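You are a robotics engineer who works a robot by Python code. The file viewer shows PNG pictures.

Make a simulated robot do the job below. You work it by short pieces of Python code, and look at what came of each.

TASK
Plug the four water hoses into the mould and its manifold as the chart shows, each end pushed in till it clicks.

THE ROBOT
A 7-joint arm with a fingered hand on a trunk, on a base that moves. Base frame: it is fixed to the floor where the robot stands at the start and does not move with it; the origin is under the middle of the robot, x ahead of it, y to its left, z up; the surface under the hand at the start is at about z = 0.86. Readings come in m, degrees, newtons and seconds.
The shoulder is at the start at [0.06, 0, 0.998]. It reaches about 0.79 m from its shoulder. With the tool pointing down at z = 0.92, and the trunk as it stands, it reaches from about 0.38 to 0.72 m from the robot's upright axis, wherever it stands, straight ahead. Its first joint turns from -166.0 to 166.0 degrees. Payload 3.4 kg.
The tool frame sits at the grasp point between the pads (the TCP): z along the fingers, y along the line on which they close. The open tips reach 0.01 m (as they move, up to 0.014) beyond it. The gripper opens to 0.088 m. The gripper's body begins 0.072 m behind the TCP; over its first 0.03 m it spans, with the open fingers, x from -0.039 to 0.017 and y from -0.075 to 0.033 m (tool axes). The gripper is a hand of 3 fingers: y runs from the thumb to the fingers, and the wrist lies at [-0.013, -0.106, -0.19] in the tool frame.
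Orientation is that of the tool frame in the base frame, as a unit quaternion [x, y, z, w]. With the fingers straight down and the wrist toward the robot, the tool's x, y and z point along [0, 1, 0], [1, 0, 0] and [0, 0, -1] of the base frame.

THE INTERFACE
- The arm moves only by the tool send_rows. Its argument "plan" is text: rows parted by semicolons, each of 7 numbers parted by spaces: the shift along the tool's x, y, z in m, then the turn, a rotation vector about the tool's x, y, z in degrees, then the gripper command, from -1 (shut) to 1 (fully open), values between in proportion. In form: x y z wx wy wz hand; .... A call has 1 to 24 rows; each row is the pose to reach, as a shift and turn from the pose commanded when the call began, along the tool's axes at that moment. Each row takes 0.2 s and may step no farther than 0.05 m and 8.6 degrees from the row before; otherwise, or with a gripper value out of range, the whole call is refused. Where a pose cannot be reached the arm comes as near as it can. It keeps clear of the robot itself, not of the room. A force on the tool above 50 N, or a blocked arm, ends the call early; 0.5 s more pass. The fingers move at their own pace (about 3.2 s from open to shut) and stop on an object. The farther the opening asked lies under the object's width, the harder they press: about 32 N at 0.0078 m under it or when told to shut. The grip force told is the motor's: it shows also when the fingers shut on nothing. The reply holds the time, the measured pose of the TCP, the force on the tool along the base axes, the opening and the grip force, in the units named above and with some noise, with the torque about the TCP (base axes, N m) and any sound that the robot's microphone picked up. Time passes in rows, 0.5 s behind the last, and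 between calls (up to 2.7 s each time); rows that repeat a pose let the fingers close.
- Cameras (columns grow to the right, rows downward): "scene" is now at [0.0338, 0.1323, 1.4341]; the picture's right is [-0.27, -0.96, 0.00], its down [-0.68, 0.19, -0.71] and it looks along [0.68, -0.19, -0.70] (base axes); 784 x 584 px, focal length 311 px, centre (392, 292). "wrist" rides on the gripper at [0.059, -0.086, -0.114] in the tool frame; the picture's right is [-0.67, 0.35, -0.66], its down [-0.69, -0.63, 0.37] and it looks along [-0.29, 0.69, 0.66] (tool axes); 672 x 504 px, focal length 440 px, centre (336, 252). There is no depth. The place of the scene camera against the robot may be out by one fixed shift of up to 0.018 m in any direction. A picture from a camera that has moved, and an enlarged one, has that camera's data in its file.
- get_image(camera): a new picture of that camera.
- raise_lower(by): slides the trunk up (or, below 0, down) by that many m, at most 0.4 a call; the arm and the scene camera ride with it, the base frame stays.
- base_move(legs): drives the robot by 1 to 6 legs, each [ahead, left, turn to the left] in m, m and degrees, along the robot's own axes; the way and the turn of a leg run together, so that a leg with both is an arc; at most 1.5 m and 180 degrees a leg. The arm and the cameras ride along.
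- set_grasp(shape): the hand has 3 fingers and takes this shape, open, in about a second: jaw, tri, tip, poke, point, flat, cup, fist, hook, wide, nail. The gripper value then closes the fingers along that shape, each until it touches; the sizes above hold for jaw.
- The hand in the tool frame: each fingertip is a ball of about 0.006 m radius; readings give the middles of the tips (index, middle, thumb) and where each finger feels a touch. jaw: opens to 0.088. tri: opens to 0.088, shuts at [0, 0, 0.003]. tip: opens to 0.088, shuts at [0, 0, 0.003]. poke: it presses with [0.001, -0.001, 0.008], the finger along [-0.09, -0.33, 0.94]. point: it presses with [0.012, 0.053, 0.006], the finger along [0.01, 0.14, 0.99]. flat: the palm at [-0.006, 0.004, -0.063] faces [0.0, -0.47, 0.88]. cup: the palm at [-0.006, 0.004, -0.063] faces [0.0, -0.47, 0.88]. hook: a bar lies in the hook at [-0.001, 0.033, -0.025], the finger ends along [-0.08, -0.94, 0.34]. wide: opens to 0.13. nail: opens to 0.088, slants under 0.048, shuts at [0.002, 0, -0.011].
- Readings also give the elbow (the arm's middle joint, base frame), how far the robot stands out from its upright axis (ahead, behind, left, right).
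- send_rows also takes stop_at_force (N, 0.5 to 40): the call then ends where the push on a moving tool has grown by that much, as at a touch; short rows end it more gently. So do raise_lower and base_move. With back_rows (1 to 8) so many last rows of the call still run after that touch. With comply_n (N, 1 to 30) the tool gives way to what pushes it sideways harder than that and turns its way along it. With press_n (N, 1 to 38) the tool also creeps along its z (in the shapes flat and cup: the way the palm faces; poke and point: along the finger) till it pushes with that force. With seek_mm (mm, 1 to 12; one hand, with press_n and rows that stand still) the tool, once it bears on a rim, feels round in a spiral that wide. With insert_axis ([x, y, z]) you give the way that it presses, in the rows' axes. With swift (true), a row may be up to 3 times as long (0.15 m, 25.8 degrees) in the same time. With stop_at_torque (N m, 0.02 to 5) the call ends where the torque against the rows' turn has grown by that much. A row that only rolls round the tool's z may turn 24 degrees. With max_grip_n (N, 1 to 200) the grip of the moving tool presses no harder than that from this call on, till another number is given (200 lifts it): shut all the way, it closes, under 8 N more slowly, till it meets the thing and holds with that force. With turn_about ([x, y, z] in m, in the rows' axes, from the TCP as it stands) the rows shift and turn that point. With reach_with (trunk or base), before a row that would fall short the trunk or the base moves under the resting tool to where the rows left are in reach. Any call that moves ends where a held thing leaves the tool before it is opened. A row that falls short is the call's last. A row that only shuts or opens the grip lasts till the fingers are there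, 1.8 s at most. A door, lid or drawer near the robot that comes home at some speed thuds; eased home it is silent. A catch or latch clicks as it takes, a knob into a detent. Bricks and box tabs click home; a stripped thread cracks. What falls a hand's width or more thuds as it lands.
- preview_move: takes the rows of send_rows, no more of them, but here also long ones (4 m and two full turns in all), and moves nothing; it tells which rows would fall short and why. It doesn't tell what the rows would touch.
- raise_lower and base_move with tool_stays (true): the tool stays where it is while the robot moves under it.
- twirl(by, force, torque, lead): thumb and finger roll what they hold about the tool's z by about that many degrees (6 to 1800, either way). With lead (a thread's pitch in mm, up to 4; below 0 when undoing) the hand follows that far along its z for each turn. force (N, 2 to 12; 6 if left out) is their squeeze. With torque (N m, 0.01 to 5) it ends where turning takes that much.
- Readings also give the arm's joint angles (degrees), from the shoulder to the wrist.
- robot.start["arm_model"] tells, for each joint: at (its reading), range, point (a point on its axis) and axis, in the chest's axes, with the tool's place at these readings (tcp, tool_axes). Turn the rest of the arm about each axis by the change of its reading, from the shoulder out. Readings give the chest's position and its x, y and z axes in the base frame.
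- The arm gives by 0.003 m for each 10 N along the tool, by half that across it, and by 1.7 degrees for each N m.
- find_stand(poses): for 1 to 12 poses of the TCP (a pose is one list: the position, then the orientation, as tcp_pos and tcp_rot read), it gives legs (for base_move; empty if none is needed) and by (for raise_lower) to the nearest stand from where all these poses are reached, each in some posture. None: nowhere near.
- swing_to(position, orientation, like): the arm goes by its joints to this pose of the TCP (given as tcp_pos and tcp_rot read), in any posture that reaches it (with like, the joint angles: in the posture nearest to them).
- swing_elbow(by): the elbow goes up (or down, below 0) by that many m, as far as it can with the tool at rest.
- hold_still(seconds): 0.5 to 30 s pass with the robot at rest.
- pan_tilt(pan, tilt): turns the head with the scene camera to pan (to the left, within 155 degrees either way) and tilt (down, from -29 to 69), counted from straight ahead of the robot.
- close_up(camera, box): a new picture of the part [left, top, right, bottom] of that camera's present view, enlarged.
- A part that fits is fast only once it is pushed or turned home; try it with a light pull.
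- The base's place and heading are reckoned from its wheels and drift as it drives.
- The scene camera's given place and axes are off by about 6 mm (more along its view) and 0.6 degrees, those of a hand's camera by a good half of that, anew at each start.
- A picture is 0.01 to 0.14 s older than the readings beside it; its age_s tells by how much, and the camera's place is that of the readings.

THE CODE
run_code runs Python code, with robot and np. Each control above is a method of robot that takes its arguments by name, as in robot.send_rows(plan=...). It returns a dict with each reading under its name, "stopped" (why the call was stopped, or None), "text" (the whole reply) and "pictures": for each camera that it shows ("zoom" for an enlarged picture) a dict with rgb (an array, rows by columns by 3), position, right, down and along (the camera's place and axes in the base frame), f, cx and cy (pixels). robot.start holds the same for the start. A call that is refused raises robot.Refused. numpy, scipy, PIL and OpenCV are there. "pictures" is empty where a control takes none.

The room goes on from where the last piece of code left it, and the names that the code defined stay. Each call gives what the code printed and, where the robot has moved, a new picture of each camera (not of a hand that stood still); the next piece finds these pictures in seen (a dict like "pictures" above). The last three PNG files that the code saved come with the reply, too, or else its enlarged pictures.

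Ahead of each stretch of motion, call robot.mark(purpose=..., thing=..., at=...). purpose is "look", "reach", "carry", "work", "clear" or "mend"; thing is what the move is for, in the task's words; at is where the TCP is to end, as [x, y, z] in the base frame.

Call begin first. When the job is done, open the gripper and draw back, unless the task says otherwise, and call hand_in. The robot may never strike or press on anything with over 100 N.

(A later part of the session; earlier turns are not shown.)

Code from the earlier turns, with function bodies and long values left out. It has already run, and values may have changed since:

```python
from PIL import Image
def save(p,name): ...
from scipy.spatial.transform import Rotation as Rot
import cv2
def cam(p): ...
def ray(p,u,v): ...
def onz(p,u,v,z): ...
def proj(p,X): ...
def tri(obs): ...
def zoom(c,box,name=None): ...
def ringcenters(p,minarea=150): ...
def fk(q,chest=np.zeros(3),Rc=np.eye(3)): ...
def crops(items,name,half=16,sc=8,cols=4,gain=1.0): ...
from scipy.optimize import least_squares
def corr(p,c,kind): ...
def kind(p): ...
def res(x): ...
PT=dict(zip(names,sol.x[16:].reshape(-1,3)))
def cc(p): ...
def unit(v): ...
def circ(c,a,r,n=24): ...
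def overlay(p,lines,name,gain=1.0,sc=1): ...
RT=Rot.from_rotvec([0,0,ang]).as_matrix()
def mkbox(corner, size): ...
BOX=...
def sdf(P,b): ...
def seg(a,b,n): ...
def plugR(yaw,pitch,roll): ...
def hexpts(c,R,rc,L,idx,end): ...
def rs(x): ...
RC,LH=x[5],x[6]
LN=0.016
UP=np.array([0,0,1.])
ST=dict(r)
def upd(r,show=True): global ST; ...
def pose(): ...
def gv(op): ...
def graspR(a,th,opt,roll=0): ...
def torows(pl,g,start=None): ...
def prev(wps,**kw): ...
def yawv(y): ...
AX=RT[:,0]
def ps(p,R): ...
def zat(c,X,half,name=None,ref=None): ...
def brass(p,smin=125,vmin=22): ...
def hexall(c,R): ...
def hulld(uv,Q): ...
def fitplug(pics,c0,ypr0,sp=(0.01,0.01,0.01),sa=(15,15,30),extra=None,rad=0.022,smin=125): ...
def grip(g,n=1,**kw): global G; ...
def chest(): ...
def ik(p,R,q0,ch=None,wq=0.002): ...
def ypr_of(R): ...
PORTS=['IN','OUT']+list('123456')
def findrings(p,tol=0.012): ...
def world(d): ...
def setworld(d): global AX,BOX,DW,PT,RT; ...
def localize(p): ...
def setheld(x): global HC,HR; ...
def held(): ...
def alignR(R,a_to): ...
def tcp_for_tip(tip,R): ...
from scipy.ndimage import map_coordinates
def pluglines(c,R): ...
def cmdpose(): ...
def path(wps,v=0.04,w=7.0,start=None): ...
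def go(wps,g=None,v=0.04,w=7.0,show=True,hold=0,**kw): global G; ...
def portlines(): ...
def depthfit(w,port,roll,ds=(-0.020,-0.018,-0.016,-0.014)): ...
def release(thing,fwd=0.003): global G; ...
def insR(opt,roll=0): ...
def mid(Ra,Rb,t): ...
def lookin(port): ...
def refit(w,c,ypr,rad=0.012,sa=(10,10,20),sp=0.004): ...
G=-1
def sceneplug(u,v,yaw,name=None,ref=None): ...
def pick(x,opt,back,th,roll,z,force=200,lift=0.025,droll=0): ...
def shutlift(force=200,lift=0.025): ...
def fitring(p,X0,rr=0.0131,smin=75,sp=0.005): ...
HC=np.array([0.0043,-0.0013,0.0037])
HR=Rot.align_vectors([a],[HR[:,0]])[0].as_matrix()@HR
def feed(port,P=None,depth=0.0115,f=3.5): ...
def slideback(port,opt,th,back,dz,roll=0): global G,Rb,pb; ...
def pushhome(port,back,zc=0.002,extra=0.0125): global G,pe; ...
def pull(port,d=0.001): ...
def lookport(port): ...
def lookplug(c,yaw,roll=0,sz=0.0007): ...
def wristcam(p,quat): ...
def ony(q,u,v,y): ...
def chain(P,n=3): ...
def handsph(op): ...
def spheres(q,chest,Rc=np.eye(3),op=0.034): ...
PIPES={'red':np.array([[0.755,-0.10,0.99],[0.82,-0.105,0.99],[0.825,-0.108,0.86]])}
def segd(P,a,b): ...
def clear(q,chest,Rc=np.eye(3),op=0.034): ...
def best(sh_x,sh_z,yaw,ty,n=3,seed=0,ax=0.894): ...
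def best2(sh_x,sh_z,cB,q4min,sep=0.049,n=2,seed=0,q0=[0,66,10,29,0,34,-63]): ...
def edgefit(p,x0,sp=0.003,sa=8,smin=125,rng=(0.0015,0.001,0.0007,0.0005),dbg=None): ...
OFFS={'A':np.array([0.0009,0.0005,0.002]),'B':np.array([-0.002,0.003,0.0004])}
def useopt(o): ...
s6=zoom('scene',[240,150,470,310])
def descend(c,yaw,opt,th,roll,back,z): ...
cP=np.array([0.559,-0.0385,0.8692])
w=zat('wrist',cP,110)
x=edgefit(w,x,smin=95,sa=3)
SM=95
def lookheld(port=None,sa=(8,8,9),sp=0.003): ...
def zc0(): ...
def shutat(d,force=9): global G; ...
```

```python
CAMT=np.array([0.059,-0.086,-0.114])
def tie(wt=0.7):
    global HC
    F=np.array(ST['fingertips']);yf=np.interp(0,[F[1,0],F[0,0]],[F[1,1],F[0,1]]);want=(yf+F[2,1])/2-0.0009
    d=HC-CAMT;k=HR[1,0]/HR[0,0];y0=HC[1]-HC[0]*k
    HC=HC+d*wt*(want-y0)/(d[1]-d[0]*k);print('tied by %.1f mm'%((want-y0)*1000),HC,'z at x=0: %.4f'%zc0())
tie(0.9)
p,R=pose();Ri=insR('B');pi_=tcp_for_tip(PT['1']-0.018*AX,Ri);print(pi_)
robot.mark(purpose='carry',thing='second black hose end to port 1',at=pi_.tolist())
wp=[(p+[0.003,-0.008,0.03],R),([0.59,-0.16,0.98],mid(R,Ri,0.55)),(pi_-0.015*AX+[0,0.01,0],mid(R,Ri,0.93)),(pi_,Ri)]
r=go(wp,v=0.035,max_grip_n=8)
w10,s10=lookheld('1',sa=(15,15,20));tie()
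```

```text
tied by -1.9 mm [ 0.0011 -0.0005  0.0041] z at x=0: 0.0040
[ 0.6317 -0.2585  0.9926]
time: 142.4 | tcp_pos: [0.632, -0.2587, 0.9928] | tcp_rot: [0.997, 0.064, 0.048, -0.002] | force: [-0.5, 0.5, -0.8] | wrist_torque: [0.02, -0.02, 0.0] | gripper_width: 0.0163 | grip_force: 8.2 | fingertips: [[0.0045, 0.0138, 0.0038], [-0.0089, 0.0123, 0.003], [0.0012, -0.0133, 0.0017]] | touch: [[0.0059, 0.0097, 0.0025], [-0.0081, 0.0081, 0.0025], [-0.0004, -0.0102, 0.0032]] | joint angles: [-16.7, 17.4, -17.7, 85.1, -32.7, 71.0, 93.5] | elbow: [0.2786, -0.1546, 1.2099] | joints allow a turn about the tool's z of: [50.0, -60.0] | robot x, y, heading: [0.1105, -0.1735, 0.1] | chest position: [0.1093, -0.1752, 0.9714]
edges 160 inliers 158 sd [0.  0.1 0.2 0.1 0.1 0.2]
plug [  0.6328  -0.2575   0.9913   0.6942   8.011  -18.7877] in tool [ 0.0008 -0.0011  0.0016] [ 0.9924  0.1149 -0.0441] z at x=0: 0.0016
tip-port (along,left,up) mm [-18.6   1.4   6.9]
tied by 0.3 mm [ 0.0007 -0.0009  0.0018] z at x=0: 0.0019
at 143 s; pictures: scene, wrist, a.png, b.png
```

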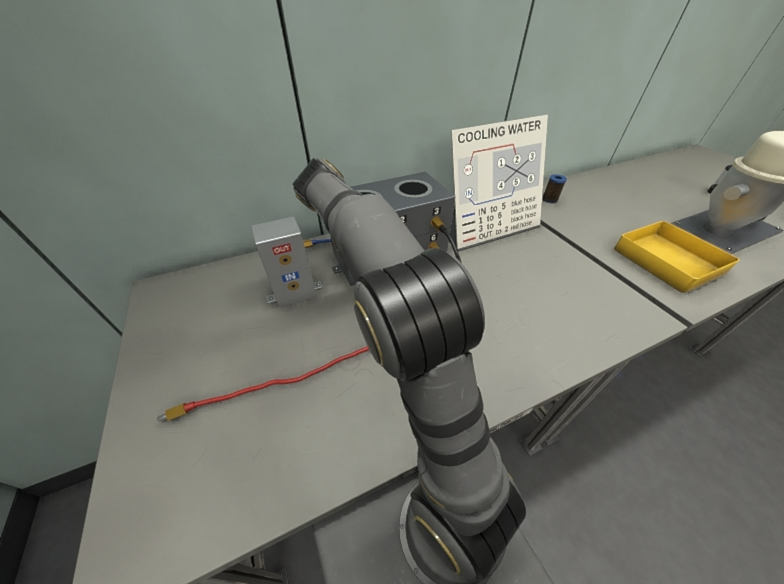

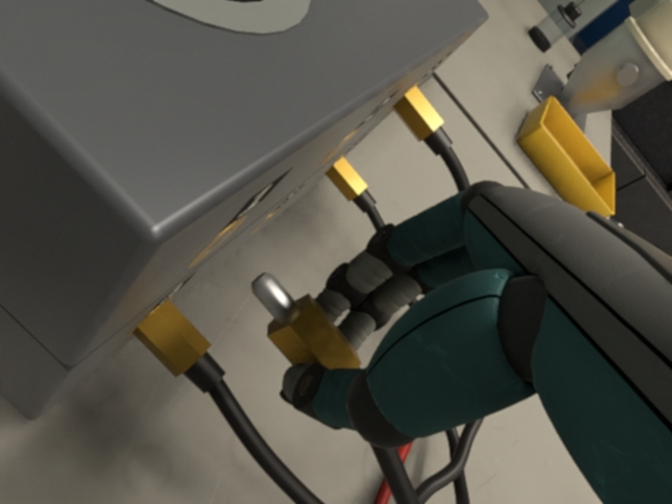

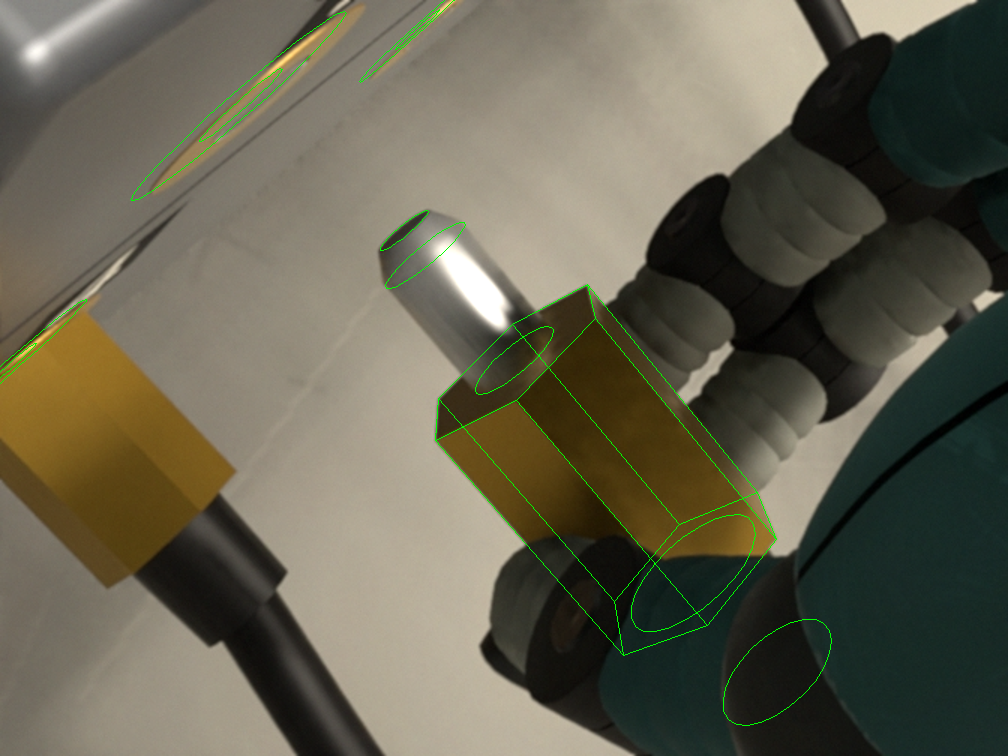

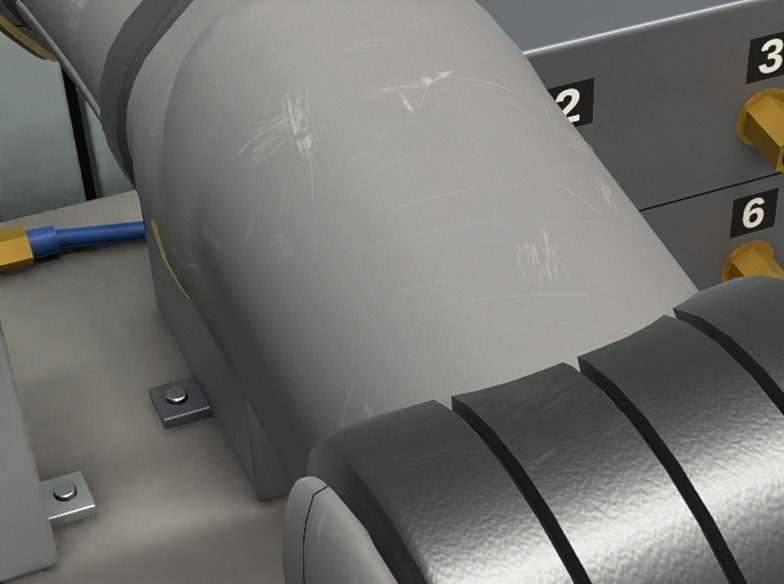

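```python
def portfrom(w,port,u,v,dd=0):
    q=cc(w);o,d=ray(q,u/1.5,v/1.5);P=o+d*((PT[port]-o)@q['along']+dd)/(d@q['along']);print('port',P,PT[port]);return P
def feed(port,P=None,depth=0.011,f=7,pitch=0,yaw=0):
    P=PT[port] if P is None else P
    p,R=pose();Ri=alignR(R,unit(AX+UP*np.radians(pitch)+RT[:,1]*np.radians(yaw)));pe=tcp_for_tip(P+depth*AX,Ri)
    go([(tcp_for_tip(P-0.005*AX,Ri),Ri)],v=0.006,w=3.5,show=False)
    w,s=lookheld(port);tie();p,R=pose();Ri=cmdpose()[1];pe=tcp_for_tip(P+depth*AX,Ri)
    c,Rp=held();e=RT.T@(c+Rp[:,0]*(LH/2+LN)-P);print('before feeding',(e*1000).round(1))
    if np.linalg.norm(e[1:])>0.004: print('off; not fed');return
    robot.mark(purpose='work',thing='push the hose end into port %s till it clicks'%port,at=(pe+0.005*AX).tolist())
    r=go([(tcp_for_tip(P-0.002*AX,Ri),Ri),(pe,Ri)],v=0.0025,w=1.5,stop_at_force=f,max_grip_n=10)
    c,Rp=held();w=zat('wrist',c,120);x=edgefit(w,np.r_[c-0.001*AX,ypr_of(Rp)],sp=0.002,sa=4,smin=SM,rng=(0.002,0.0013,0.0008,0.0005));setheld(x);c,Rp=held()
    print(x,HC,'tip-port',(RT.T@(c+Rp[:,0]*(LH/2+LN)-P)*1000).round(1));overlay(w,pluglines(c,Rp),'c.png',1.5,sc=1.2)
    return r
P1=portfrom(w10,'1',258,101,-0.0007)
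r=feed('1',P1,pitch=2)
```

```text
port [ 0.6802 -0.2595  0.9903] [ 0.681  -0.259   0.9886]
edges 161 inliers 158 sd [0.1 0.1 0.2 0.1 0.1 0.1]
plug [  0.6461  -0.2583   0.9884  -0.9975   2.309  -18.62  ] in tool [ 0.0016 -0.0019  0.003 ] [ 0.9929  0.1104 -0.0453] z at x=0: 0.0031
tip-port (along,left,up) mm [-5.   0.1  1.1]
tied by 0.8 mm [ 0.0012 -0.0014  0.0037] z at x=0: 0.0038
before feeding [-4.5 -0.  -1.3]
time: 145.6 | tcp_pos: [0.6563, -0.261, 0.9923] | tcp_rot: [0.999, 0.046, -0.002, -0.008] | force: [-6.1, -1.5, -0.6] | wrist_torque: [0.01, 0.01, -0.01] | gripper_width: 0.0152 | grip_force: 10.8 | fingertips: [[0.0045, 0.0138, 0.0038], [-0.0097, 0.0134, 0.0035], [-0.001, -0.0136, 0.0024]] | touch: [[0.0054, 0.0097, 0.0022], [-0.0093, 0.0094, 0.0019], [-0.0022, -0.009, 0.0033]] | joint angles: [-12.9, 29.7, -17.1, 67.1, -27.7, 80.9, 86.5] | elbow: [0.327, -0.1522, 1.1808] | joints allow a turn about the tool's z of: [30.0, -170.0] | robot x, y, heading: [0.1104, -0.1735, 0.1] | chest position: [0.1086, -0.1753, 0.9713]
edges 59 inliers 56 sd [0.5 0.6 0.7 1.  1.1 0.3]
[  0.6569  -0.2592   0.9898   0.7438  -0.8198 -18.5693] [ 0.0008 -0.0016  0.0025] tip-port [ 6.6  0.7 -0.8]
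at 146 s; pictures: scene, wrist, a.png, b.png, c.png
```

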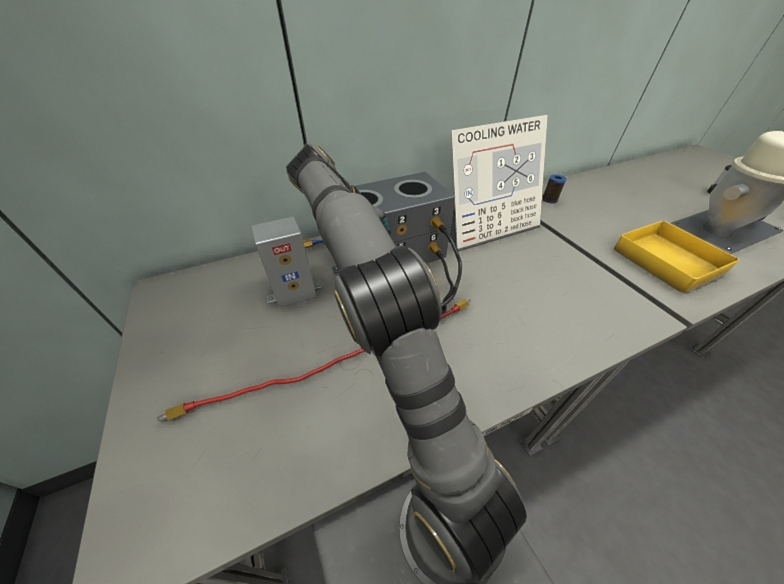

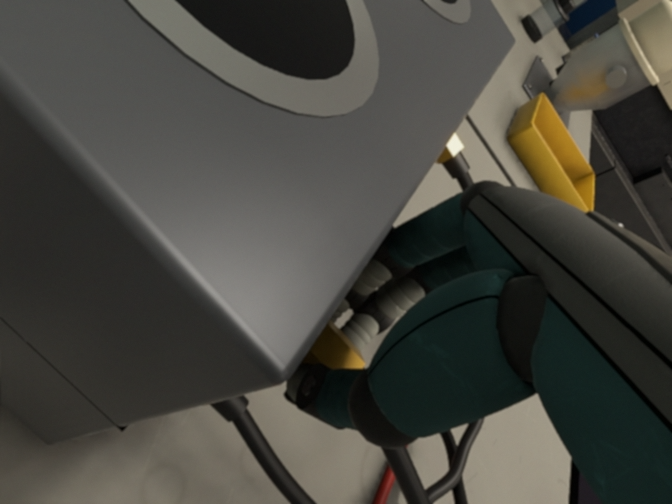

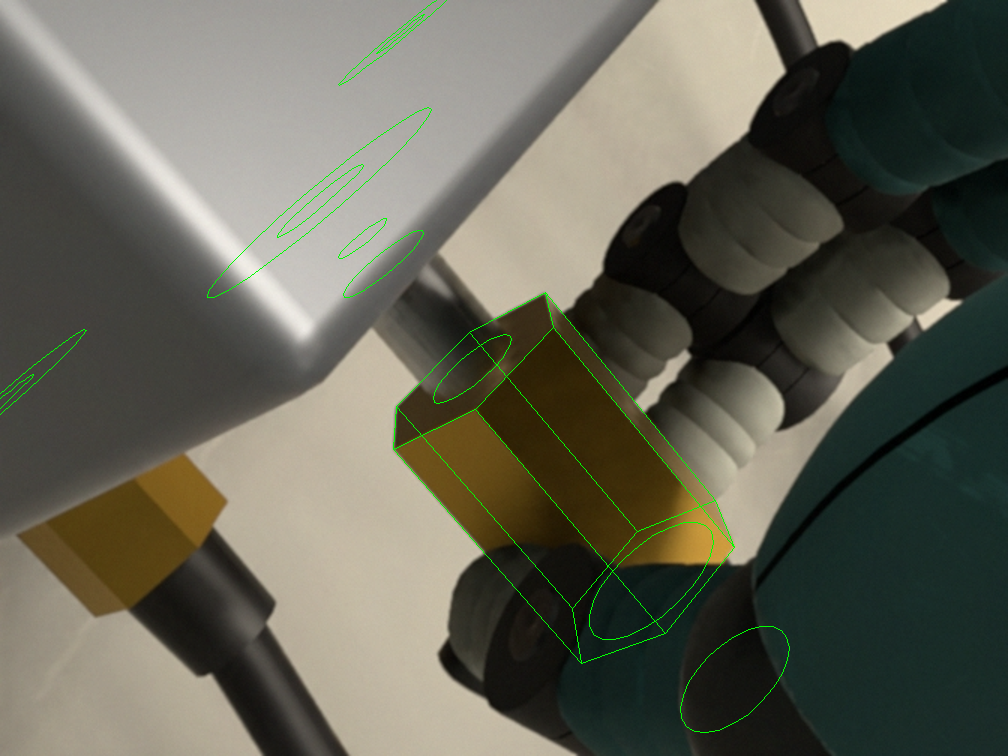

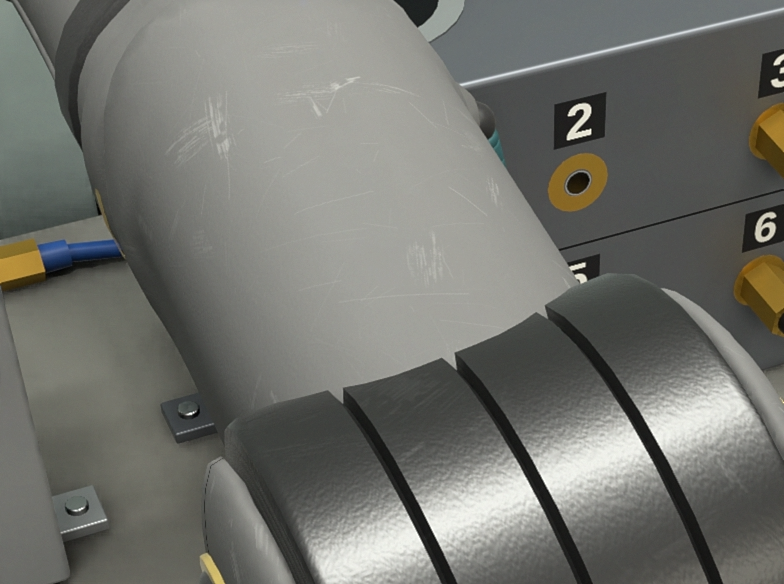

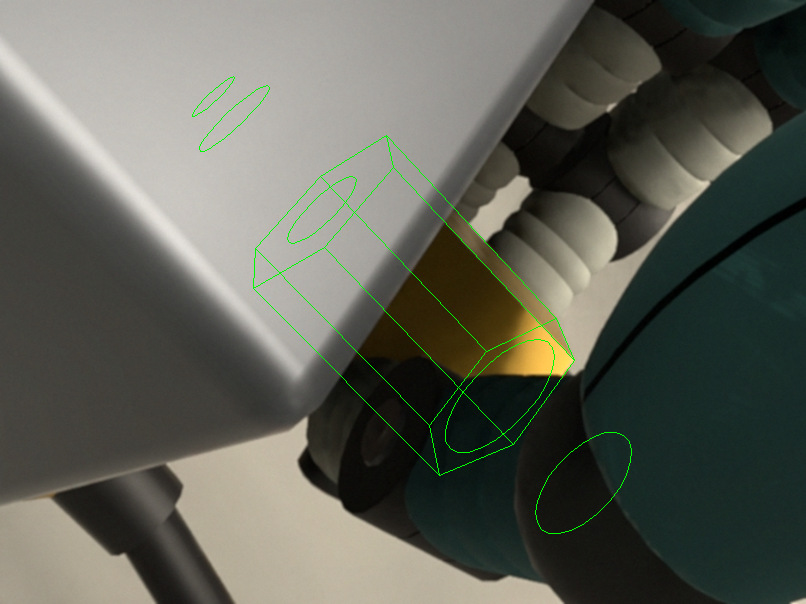

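```python
def refit(w,c,ypr,rad=0.012,sa=(10,10,20),sp=0.004):
    x=fitplug([w],c,ypr,sp=(sp,)*3,sa=sa,rad=rad,smin=SM);return edgefit(w,x,smin=SM)
slideback('1','B',10,0.0235,-0.001)
```

```text
time: 147.4 | tcp_pos: [0.6329, -0.2596, 0.9888] | tcp_rot: [0.996, -0.01, 0.086, 0.001] | force: [0.0, 0.3, 0.5] | wrist_torque: [-0.01, 0.02, 0.03] | gripper_width: 0.0248 | grip_force: 0.0 | fingertips: [[0.0053, 0.0181, 0.0033], [-0.0079, 0.0192, 0.003], [-0.0001, -0.0188, 0.0021]] | joint angles: [-18.7, 18.5, -19.4, 85.0, -32.9, 72.4, 103.7] | elbow: [0.2797, -0.1498, 1.208] | joints allow a turn about the tool's z of: [60.0, -60.0] | robot x, y, heading: [0.1105, -0.1735, 0.1] | chest position: [0.1092, -0.1752, 0.9714]
edges 76 inliers 56 sd [0.2 0.2 0.3 0.9 1.1 0.4]
[  0.6571  -0.2557   0.9906  -4.5174  -3.213  -19.6867] in tool [ 0.0241 -0.0044  0.0024] [0.9723 0.0586 0.2261] axis at tool x=0: [ 0.     -0.0059 -0.0032] tip-port [5.9 1.1 0.3]
at 147 s; pictures: scene, wrist, a.png
```

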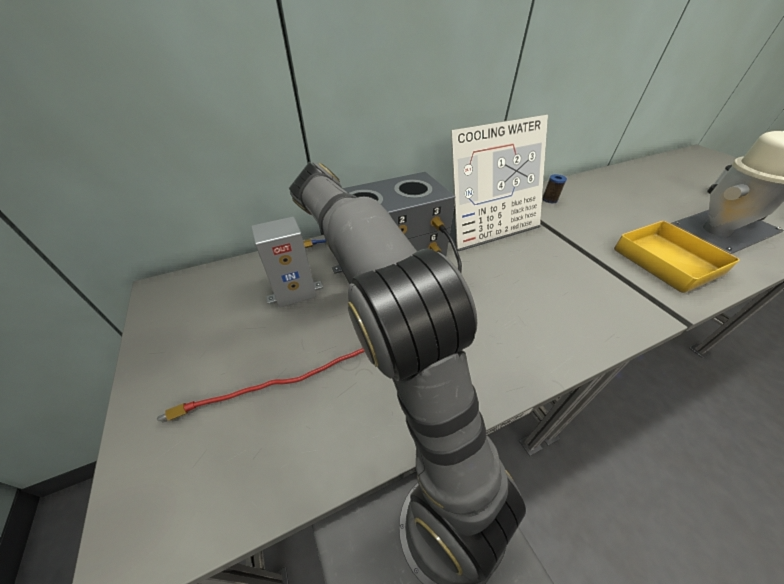

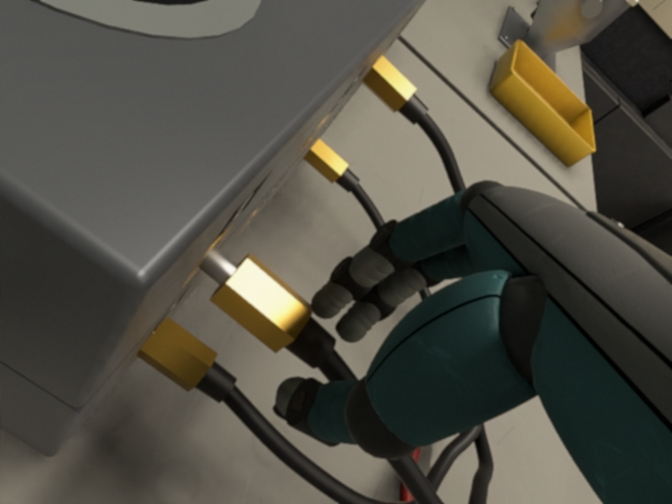

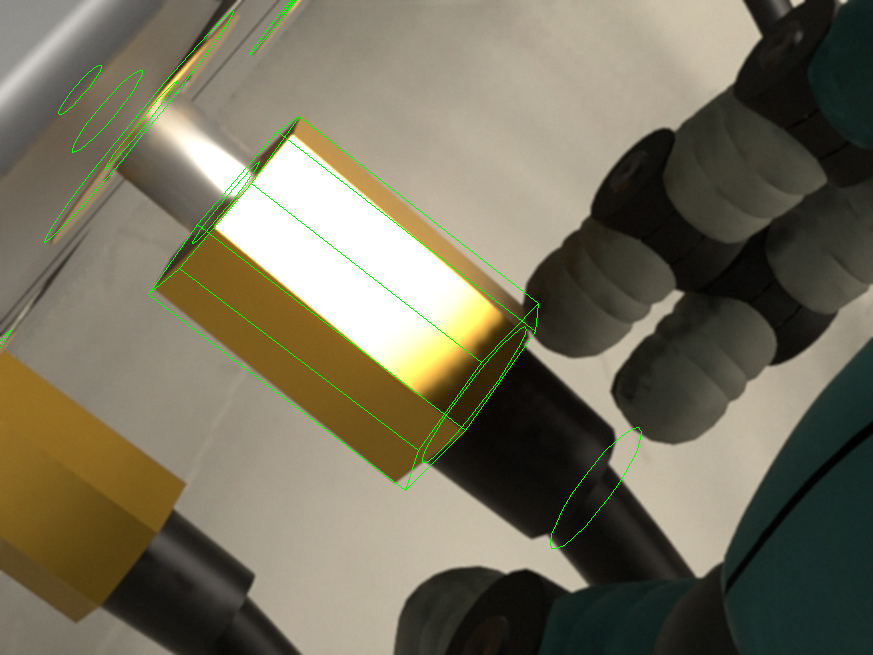

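```python
def brass(p,smin=125,vmin=14):
    hsv=cv2.cvtColor(cv2.GaussianBlur(np.asarray(p['rgb']).astype(np.uint8),(0,0),1),cv2.COLOR_RGB2HSV)
    m=((hsv[...,0]>12)&(hsv[...,0]<32)&(hsv[...,1]>smin)&(hsv[...,2]>vmin)).astype(np.uint8)
    m=cv2.morphologyEx(m,cv2.MORPH_OPEN,np.ones((3,3),np.uint8))
    n,lab=cv2.connectedComponents((hsv[...,2]>243).astype(np.uint8));d=cv2.dilate(m,np.ones((3,3),np.uint8))>0
    for i in range(1,n):
        if ((lab==i)&d).sum()>30: m[lab==i]=1
    return m
a=unit(AX+UP*0.1);c=P1+0.005*AX-a*(LH/2+LN);w=zat('wrist',c-0.008*AX,120)
for SM in(125,105):
    x=refit(w,c,[0,6,-19],sa=(5,5,9),sp=0.002);setheld(x);c,Rp=held()
    print(x,'in tool',HC,'axis at tool x=0:',HC-HR[:,0]*HC[0]/HR[0,0],'tip-port',(RT.T@(c+Rp[:,0]*(LH/2+LN)-P1)*1000).round(1))
overlay(w,pluglines(c,Rp),'a.png',1.6,sc=1.3)
```

```text
edges 155 inliers 155 sd [0.  0.1 0.2 0.2 0.3 0.1]
[  0.657   -0.2579   0.9872  -2.0795   4.0442 -18.0871] in tool [ 0.0234 -0.0022  0.0057] axis at tool x=0: [ 0.     -0.0026  0.0033] tip-port [ 6.6  0.6 -1. ]
edges 172 inliers 171 sd [0.  0.1 0.1 0.1 0.2 0.1]
[  0.657   -0.2579   0.9872  -2.3149   3.6754 -18.1014] in tool [ 0.0234 -0.0022  0.0057] axis at tool x=0: [ 0.     -0.0027  0.0032] tip-port [ 6.6  0.5 -1.2]
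at 147 s; pictures: a.png
```

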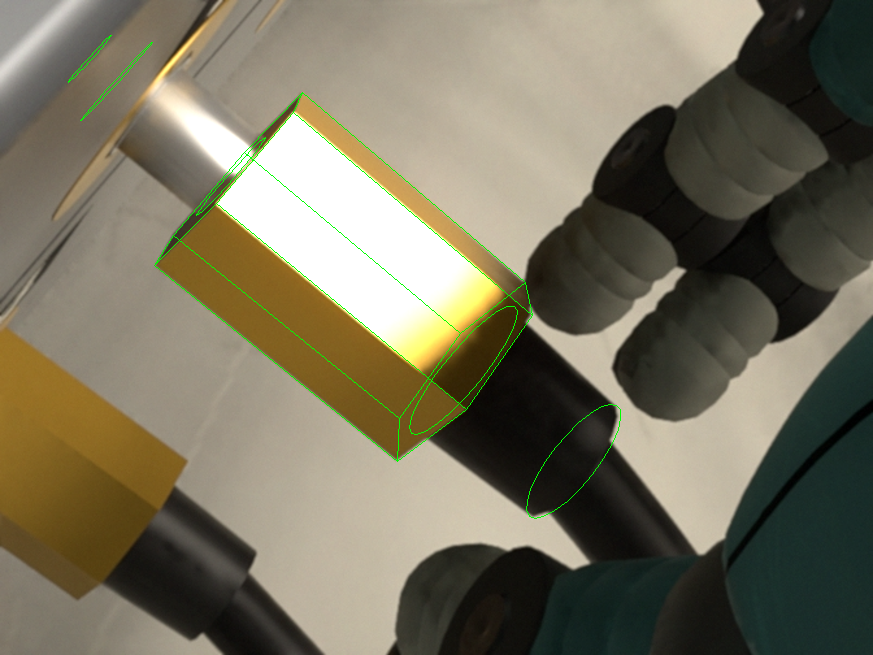

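```python
GAP=0.0094
r=pushhome('1',0.023)
if 'snap' in r['text']: r=pull('1',0.0035)
lookport('1')
```

```text
time: 148.6 | tcp_pos: [0.6337, -0.2584, 0.9884] | tcp_rot: [0.996, -0.011, 0.085, 0.001] | force: [0.8, -2.0, 1.9] | mean force: [-0.14, -0.85, 0.08] | wrist_torque: [-0.01, -0.02, 0.06] | gripper_width: 0.0059 | grip_force: 4.2 | fingertips: [[0.0049, 0.0127, 0.0039], [-0.01, 0.006, 0.0054], [0.0, -0.0143, 0.0035]] | touch: [-, -, [-0.0003, -0.0077, 0.0042]] | joint angles: [-18.7, 18.8, -19.3, 84.6, -32.8, 72.6, 103.7] | elbow: [0.2812, -0.15, 1.2077] | joints allow a turn about the tool's z of: [60.0, -60.0] | robot x, y, heading: [0.1105, -0.1735, 0.1] | chest position: [0.1092, -0.1755, 0.9714]
time: 150.7 | tcp_pos: [0.6437, -0.2602, 0.9927] | tcp_rot: [0.997, -0.016, 0.081, 0.003] | force: [-32.7, -1.7, 5.1] | wrist_torque: [-0.01, 0.18, -0.11] | gripper_width: 0.0018 | grip_force: 5.3 | fingertips: [[0.0037, 0.0095, 0.0031], [-0.0102, 0.008, 0.0061], [-0.0029, -0.0119, 0.0034]] | touch: [[0.0057, 0.0089, 0.0041], [-0.0079, 0.0057, 0.0058], [-0.0034, -0.0071, 0.0052]] | joint angles: [-17.3, 23.1, -19.3, 78.4, -31.2, 74.8, 101.9] | elbow: [0.2987, -0.1459, 1.1978] | joints allow a turn about the tool's z of: [50.0, -70.0] | robot x, y, heading: [0.1103, -0.1735, 0.1] | chest position: [0.1049, -0.1742, 0.9707]
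at 151 s; pictures: scene, wrist, a.png, b.png
```

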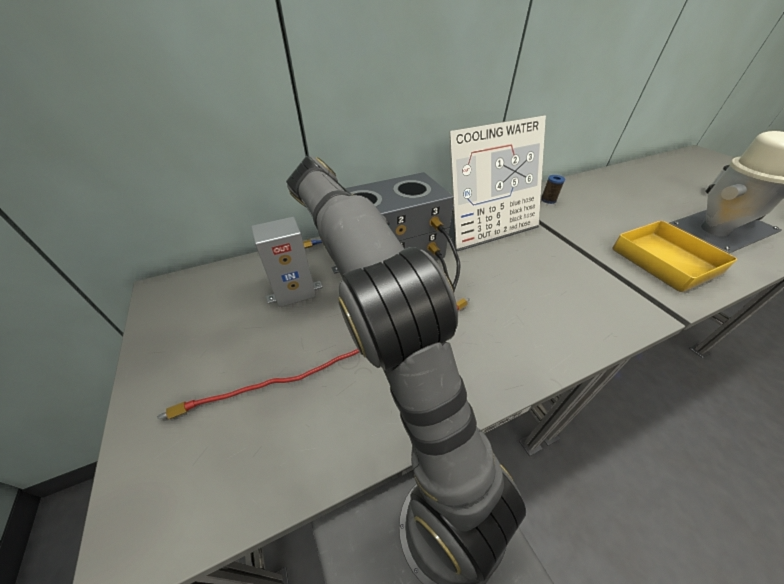

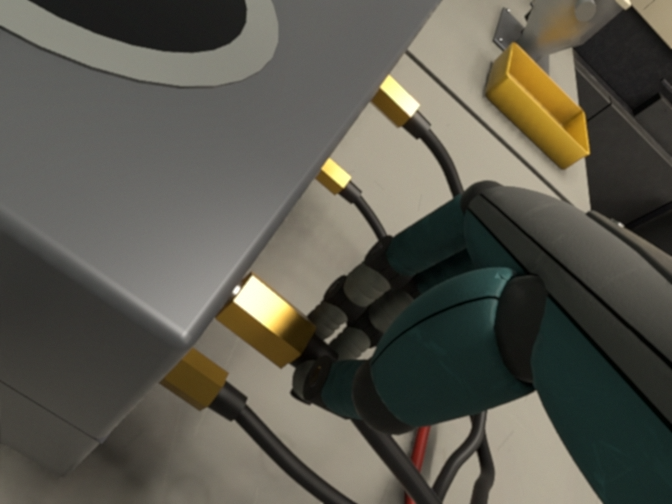

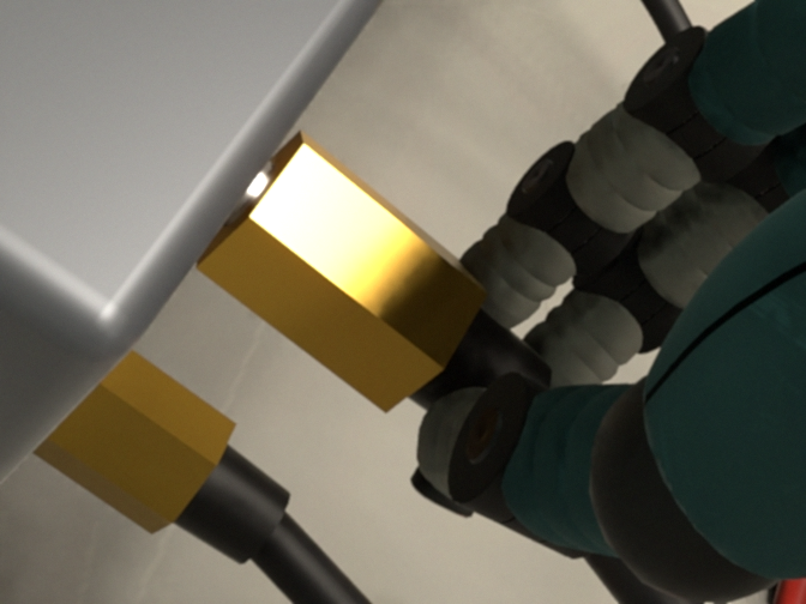

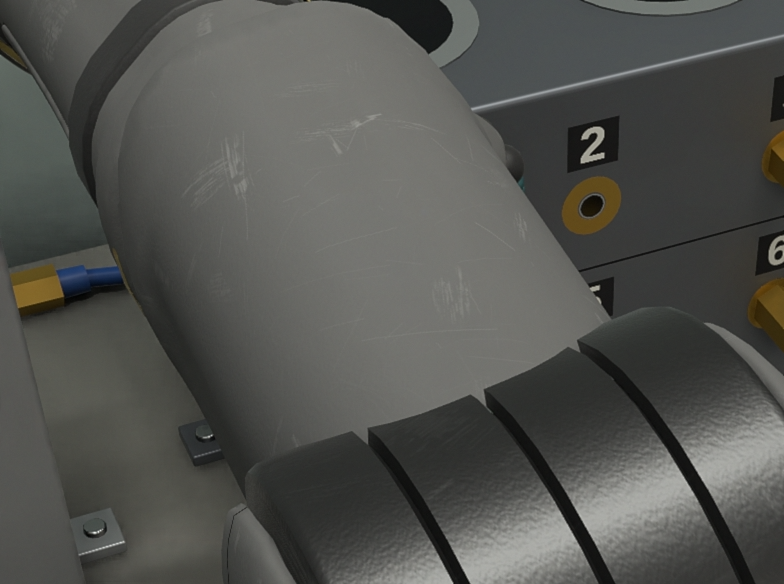

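```python
c,Rp=held();w=zat('wrist',c-0.008*AX,120)
x=refit(w,c-0.003*AX,ypr_of(Rp),sa=(5,5,9),sp=0.003);setheld(x);c,Rp=held()
print(x,'in tool',HC,'axis at tool x=0:',HC-HR[:,0]*HC[0]/HR[0,0],'tip-port',(RT.T@(c+Rp[:,0]*(LH/2+LN)-P1)*1000).round(1))
overlay(w,pluglines(c,Rp),'a.png',1.6,sc=1.3);print(cmdpose()[0])
w=zat('wrist',PT['4']-0.014*AX,80);x4=refit(w,PT['4']-0.014*AX,[-1.4,0,20],sa=(4,4,12));print('plug 4',x4,RT.T@(x4[:3]-c))
```

```text
edges 174 inliers 161 sd [0.  0.1 0.1 0.1 0.2 0.2]
[  0.664   -0.2581   0.9873  -1.1983   4.0524 -12.2841] in tool [ 0.0191 -0.0027  0.0086] axis at tool x=0: [ 0.     -0.0025  0.0068] tip-port [13.6  1.  -0.8]
[ 0.6552 -0.2593  0.9907]
edges 137 inliers 137 sd [0.1 0.1 0.3 0.2 0.4 0.1]
plug 4 [ 0.6676 -0.258   0.914  -1.7956  1.0103 26.1717] [ 0.0036  0.0003 -0.0733]
at 151 s; pictures: scene, wrist, a.png
```

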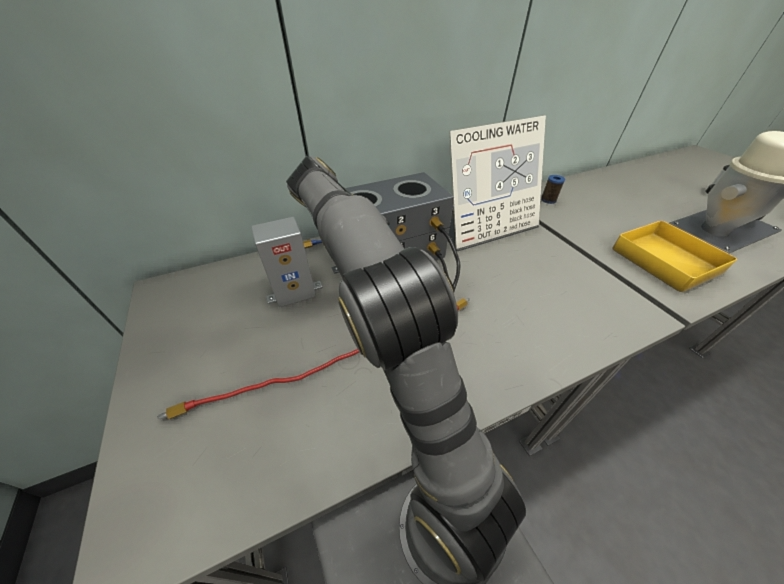

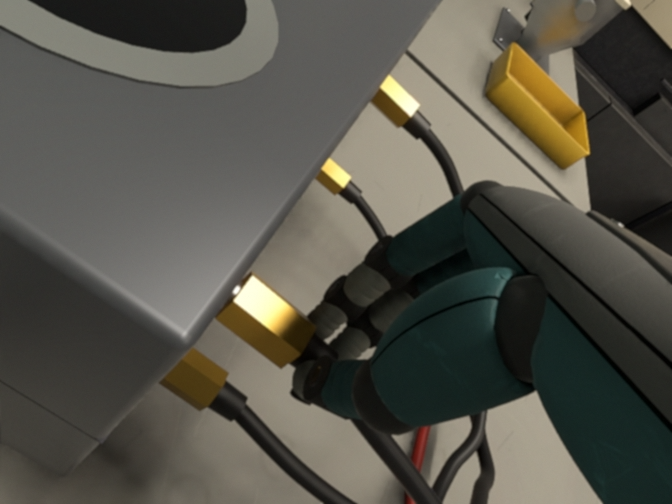

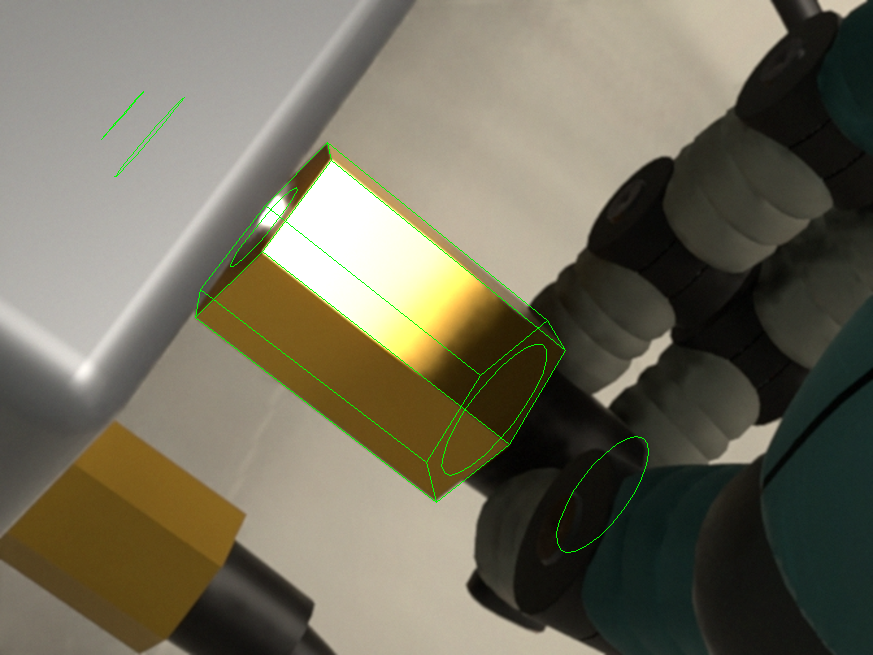

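```python
pc,Rc=cmdpose()
r=go([(pc+[0.002,0,0.003],None)],v=0.0013,stop_at_force=10)
c,Rp=held();w=zat('wrist',c-0.008*AX,120)
x=refit(w,c,ypr_of(Rp),sa=(5,5,9),sp=0.003);setheld(x);c,Rp=held()
print(x,'in tool',HC,'tip-port',(RT.T@(c+Rp[:,0]*(LH/2+LN)-P1)*1000).round(1))
overlay(w,pluglines(c,Rp),'a.png',1.6)
```

```text
time: 152.1 | tcp_pos: [0.6479, -0.2628, 0.9952] | tcp_rot: [0.996, -0.016, 0.083, 0.004] | force: [-26.3, -1.7, 5.5] | wrist_torque: [-0.02, 0.09, -0.17] | gripper_width: 0.0021 | grip_force: 15.5 | fingertips: [[0.0023, 0.0078, 0.0023], [-0.0102, 0.008, 0.0061], [-0.0045, -0.0099, 0.0031]] | touch: [[0.0051, 0.007, 0.0035], [-0.0089, 0.006, 0.0061], [-0.0042, -0.0068, 0.005]] | joint angles: [-17.0, 23.6, -19.3, 77.2, -31.0, 75.0, 101.5] | elbow: [0.3012, -0.145, 1.197] | joints allow a turn about the tool's z of: [40.0, -70.0] | robot x, y, heading: [0.1105, -0.1735, 0.1] | chest position: [0.1058, -0.1748, 0.9702] | heard: snap
edges 109 inliers 107 sd [0.1 0.2 0.3 0.5 0.7 0.2]
[  0.6677  -0.2597   0.9885  -0.082    3.383  -12.9261] in tool [ 0.0183 -0.0038  0.0099] tip-port [17.4  0.2 -0. ]
at 152 s; pictures: scene, wrist, a.png
```

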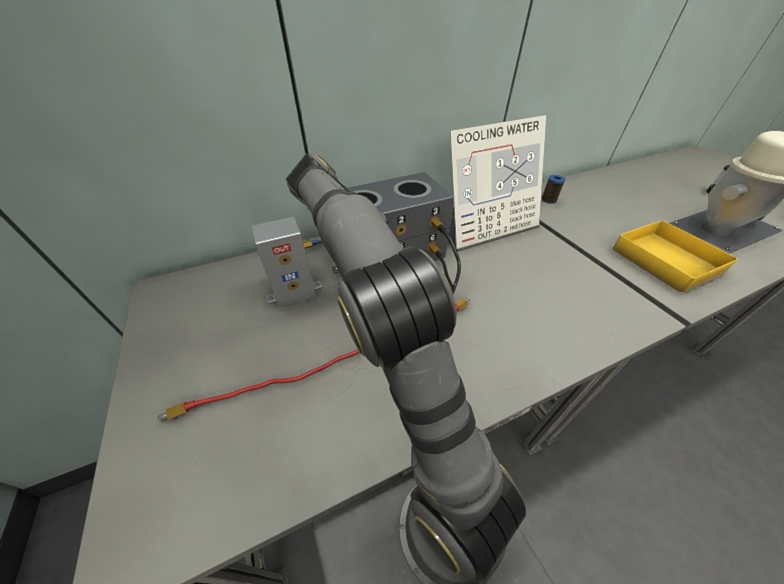

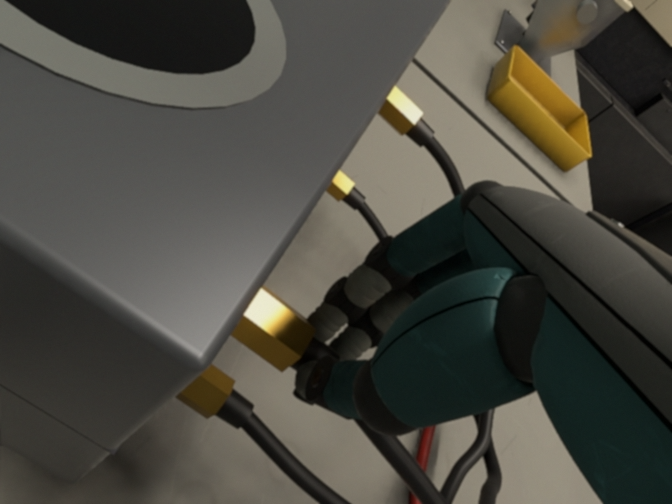

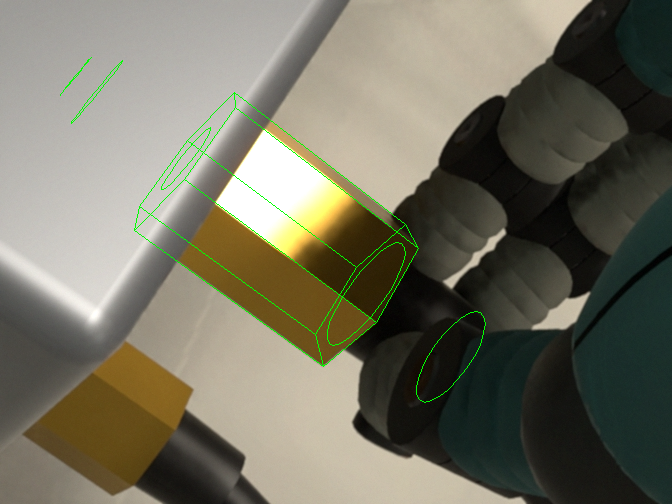

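```python
robot.mark(purpose='work',thing='light pull on the hose end in port 1',at=[0.641,-0.261,0.993])
r=go([([0.6405,-0.261,0.993],None)],v=0.006)
if ST['force'][0]>2.5:
    OPN=0.034;release('black hose end in port 1');p,R=pose()
    RL=Rot.from_rotvec([0,np.radians(-18),0]).as_matrix()@np.array([[0,1,0],[1,0,0],[0,0,-1.]])
    robot.mark(purpose='reach',thing='blue hose behind the mould',at=[0.891,-0.158,0.872])
    r=go([(p+[-0.012,0,0.035],R),([0.64,-0.22,1.09],mid(R,RL,0.45)),([0.76,-0.165,1.11],RL)],g=gv(0.053))
    wL=robot.get_image(camera='wrist')['pictures']['wrist']
    def boxlines(b):
        c,h=BOX[b];V=np.array([[i,j,k] for i in(-1,1) for j in(-1,1) for k in(-1,1)]);P=c+(V*h)@RT.T
        return [P[[i,j]] for i in range(8) for j in range(i) if np.abs(V[i]-V[j]).sum()==2]
    overlay(wL,boxlines('man')+boxlines('mould')+[PIPES['red']]+pluglines(np.array([0.894,-0.158,0.869]),plugR(90,0,0)),'a.png',1.2,sc=1.6)
```

```text
time: 153.4 | tcp_pos: [0.6432, -0.2606, 0.9947] | tcp_rot: [0.996, -0.012, 0.091, 0.002] | force: [7.2, 0.3, 4.9] | wrist_torque: [-0.02, -0.04, 0.01] | gripper_width: 0.0024 | grip_force: 4.8 | fingertips: [[0.0043, 0.009, 0.0024], [-0.01, 0.007, 0.0059], [0.0002, -0.0118, 0.0028]] | touch: [[0.0054, 0.0058, 0.0055], -, [0.0001, -0.006, 0.0052]] | joint angles: [-18.0, 20.1, -19.5, 81.8, -32.3, 72.9, 102.8] | elbow: [0.2855, -0.1494, 1.2048] | joints allow a turn about the tool's z of: [50.0, -60.0] | robot x, y, heading: [0.1108, -0.1735, 0.1] | chest position: [0.1102, -0.1744, 0.9713]
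time: 158.2 | tcp_pos: [0.7583, -0.165, 1.1104] | tcp_rot: [0.699, 0.699, 0.11, 0.11] | force: [0.5, 0.7, 0.5] | wrist_torque: [0.0, 0.02, 0.01] | gripper_width: 0.0516 | grip_force: 0.1 | fingertips: [[0.005, 0.0325, 0.0036], [-0.0099, 0.0326, 0.0025], [-0.0006, -0.0323, 0.0026]] | joint angles: [-4.6, 20.5, -7.1, 65.6, 5.1, 39.2, -3.0] | elbow: [0.2903, -0.1689, 1.2045] | joints allow a turn about the tool's z of: [60.0, -50.0] | robot x, y, heading: [0.1105, -0.1735, 0.1] | chest position: [0.1096, -0.1745, 0.9714]
at 158 s; pictures: scene, wrist, a.png
```

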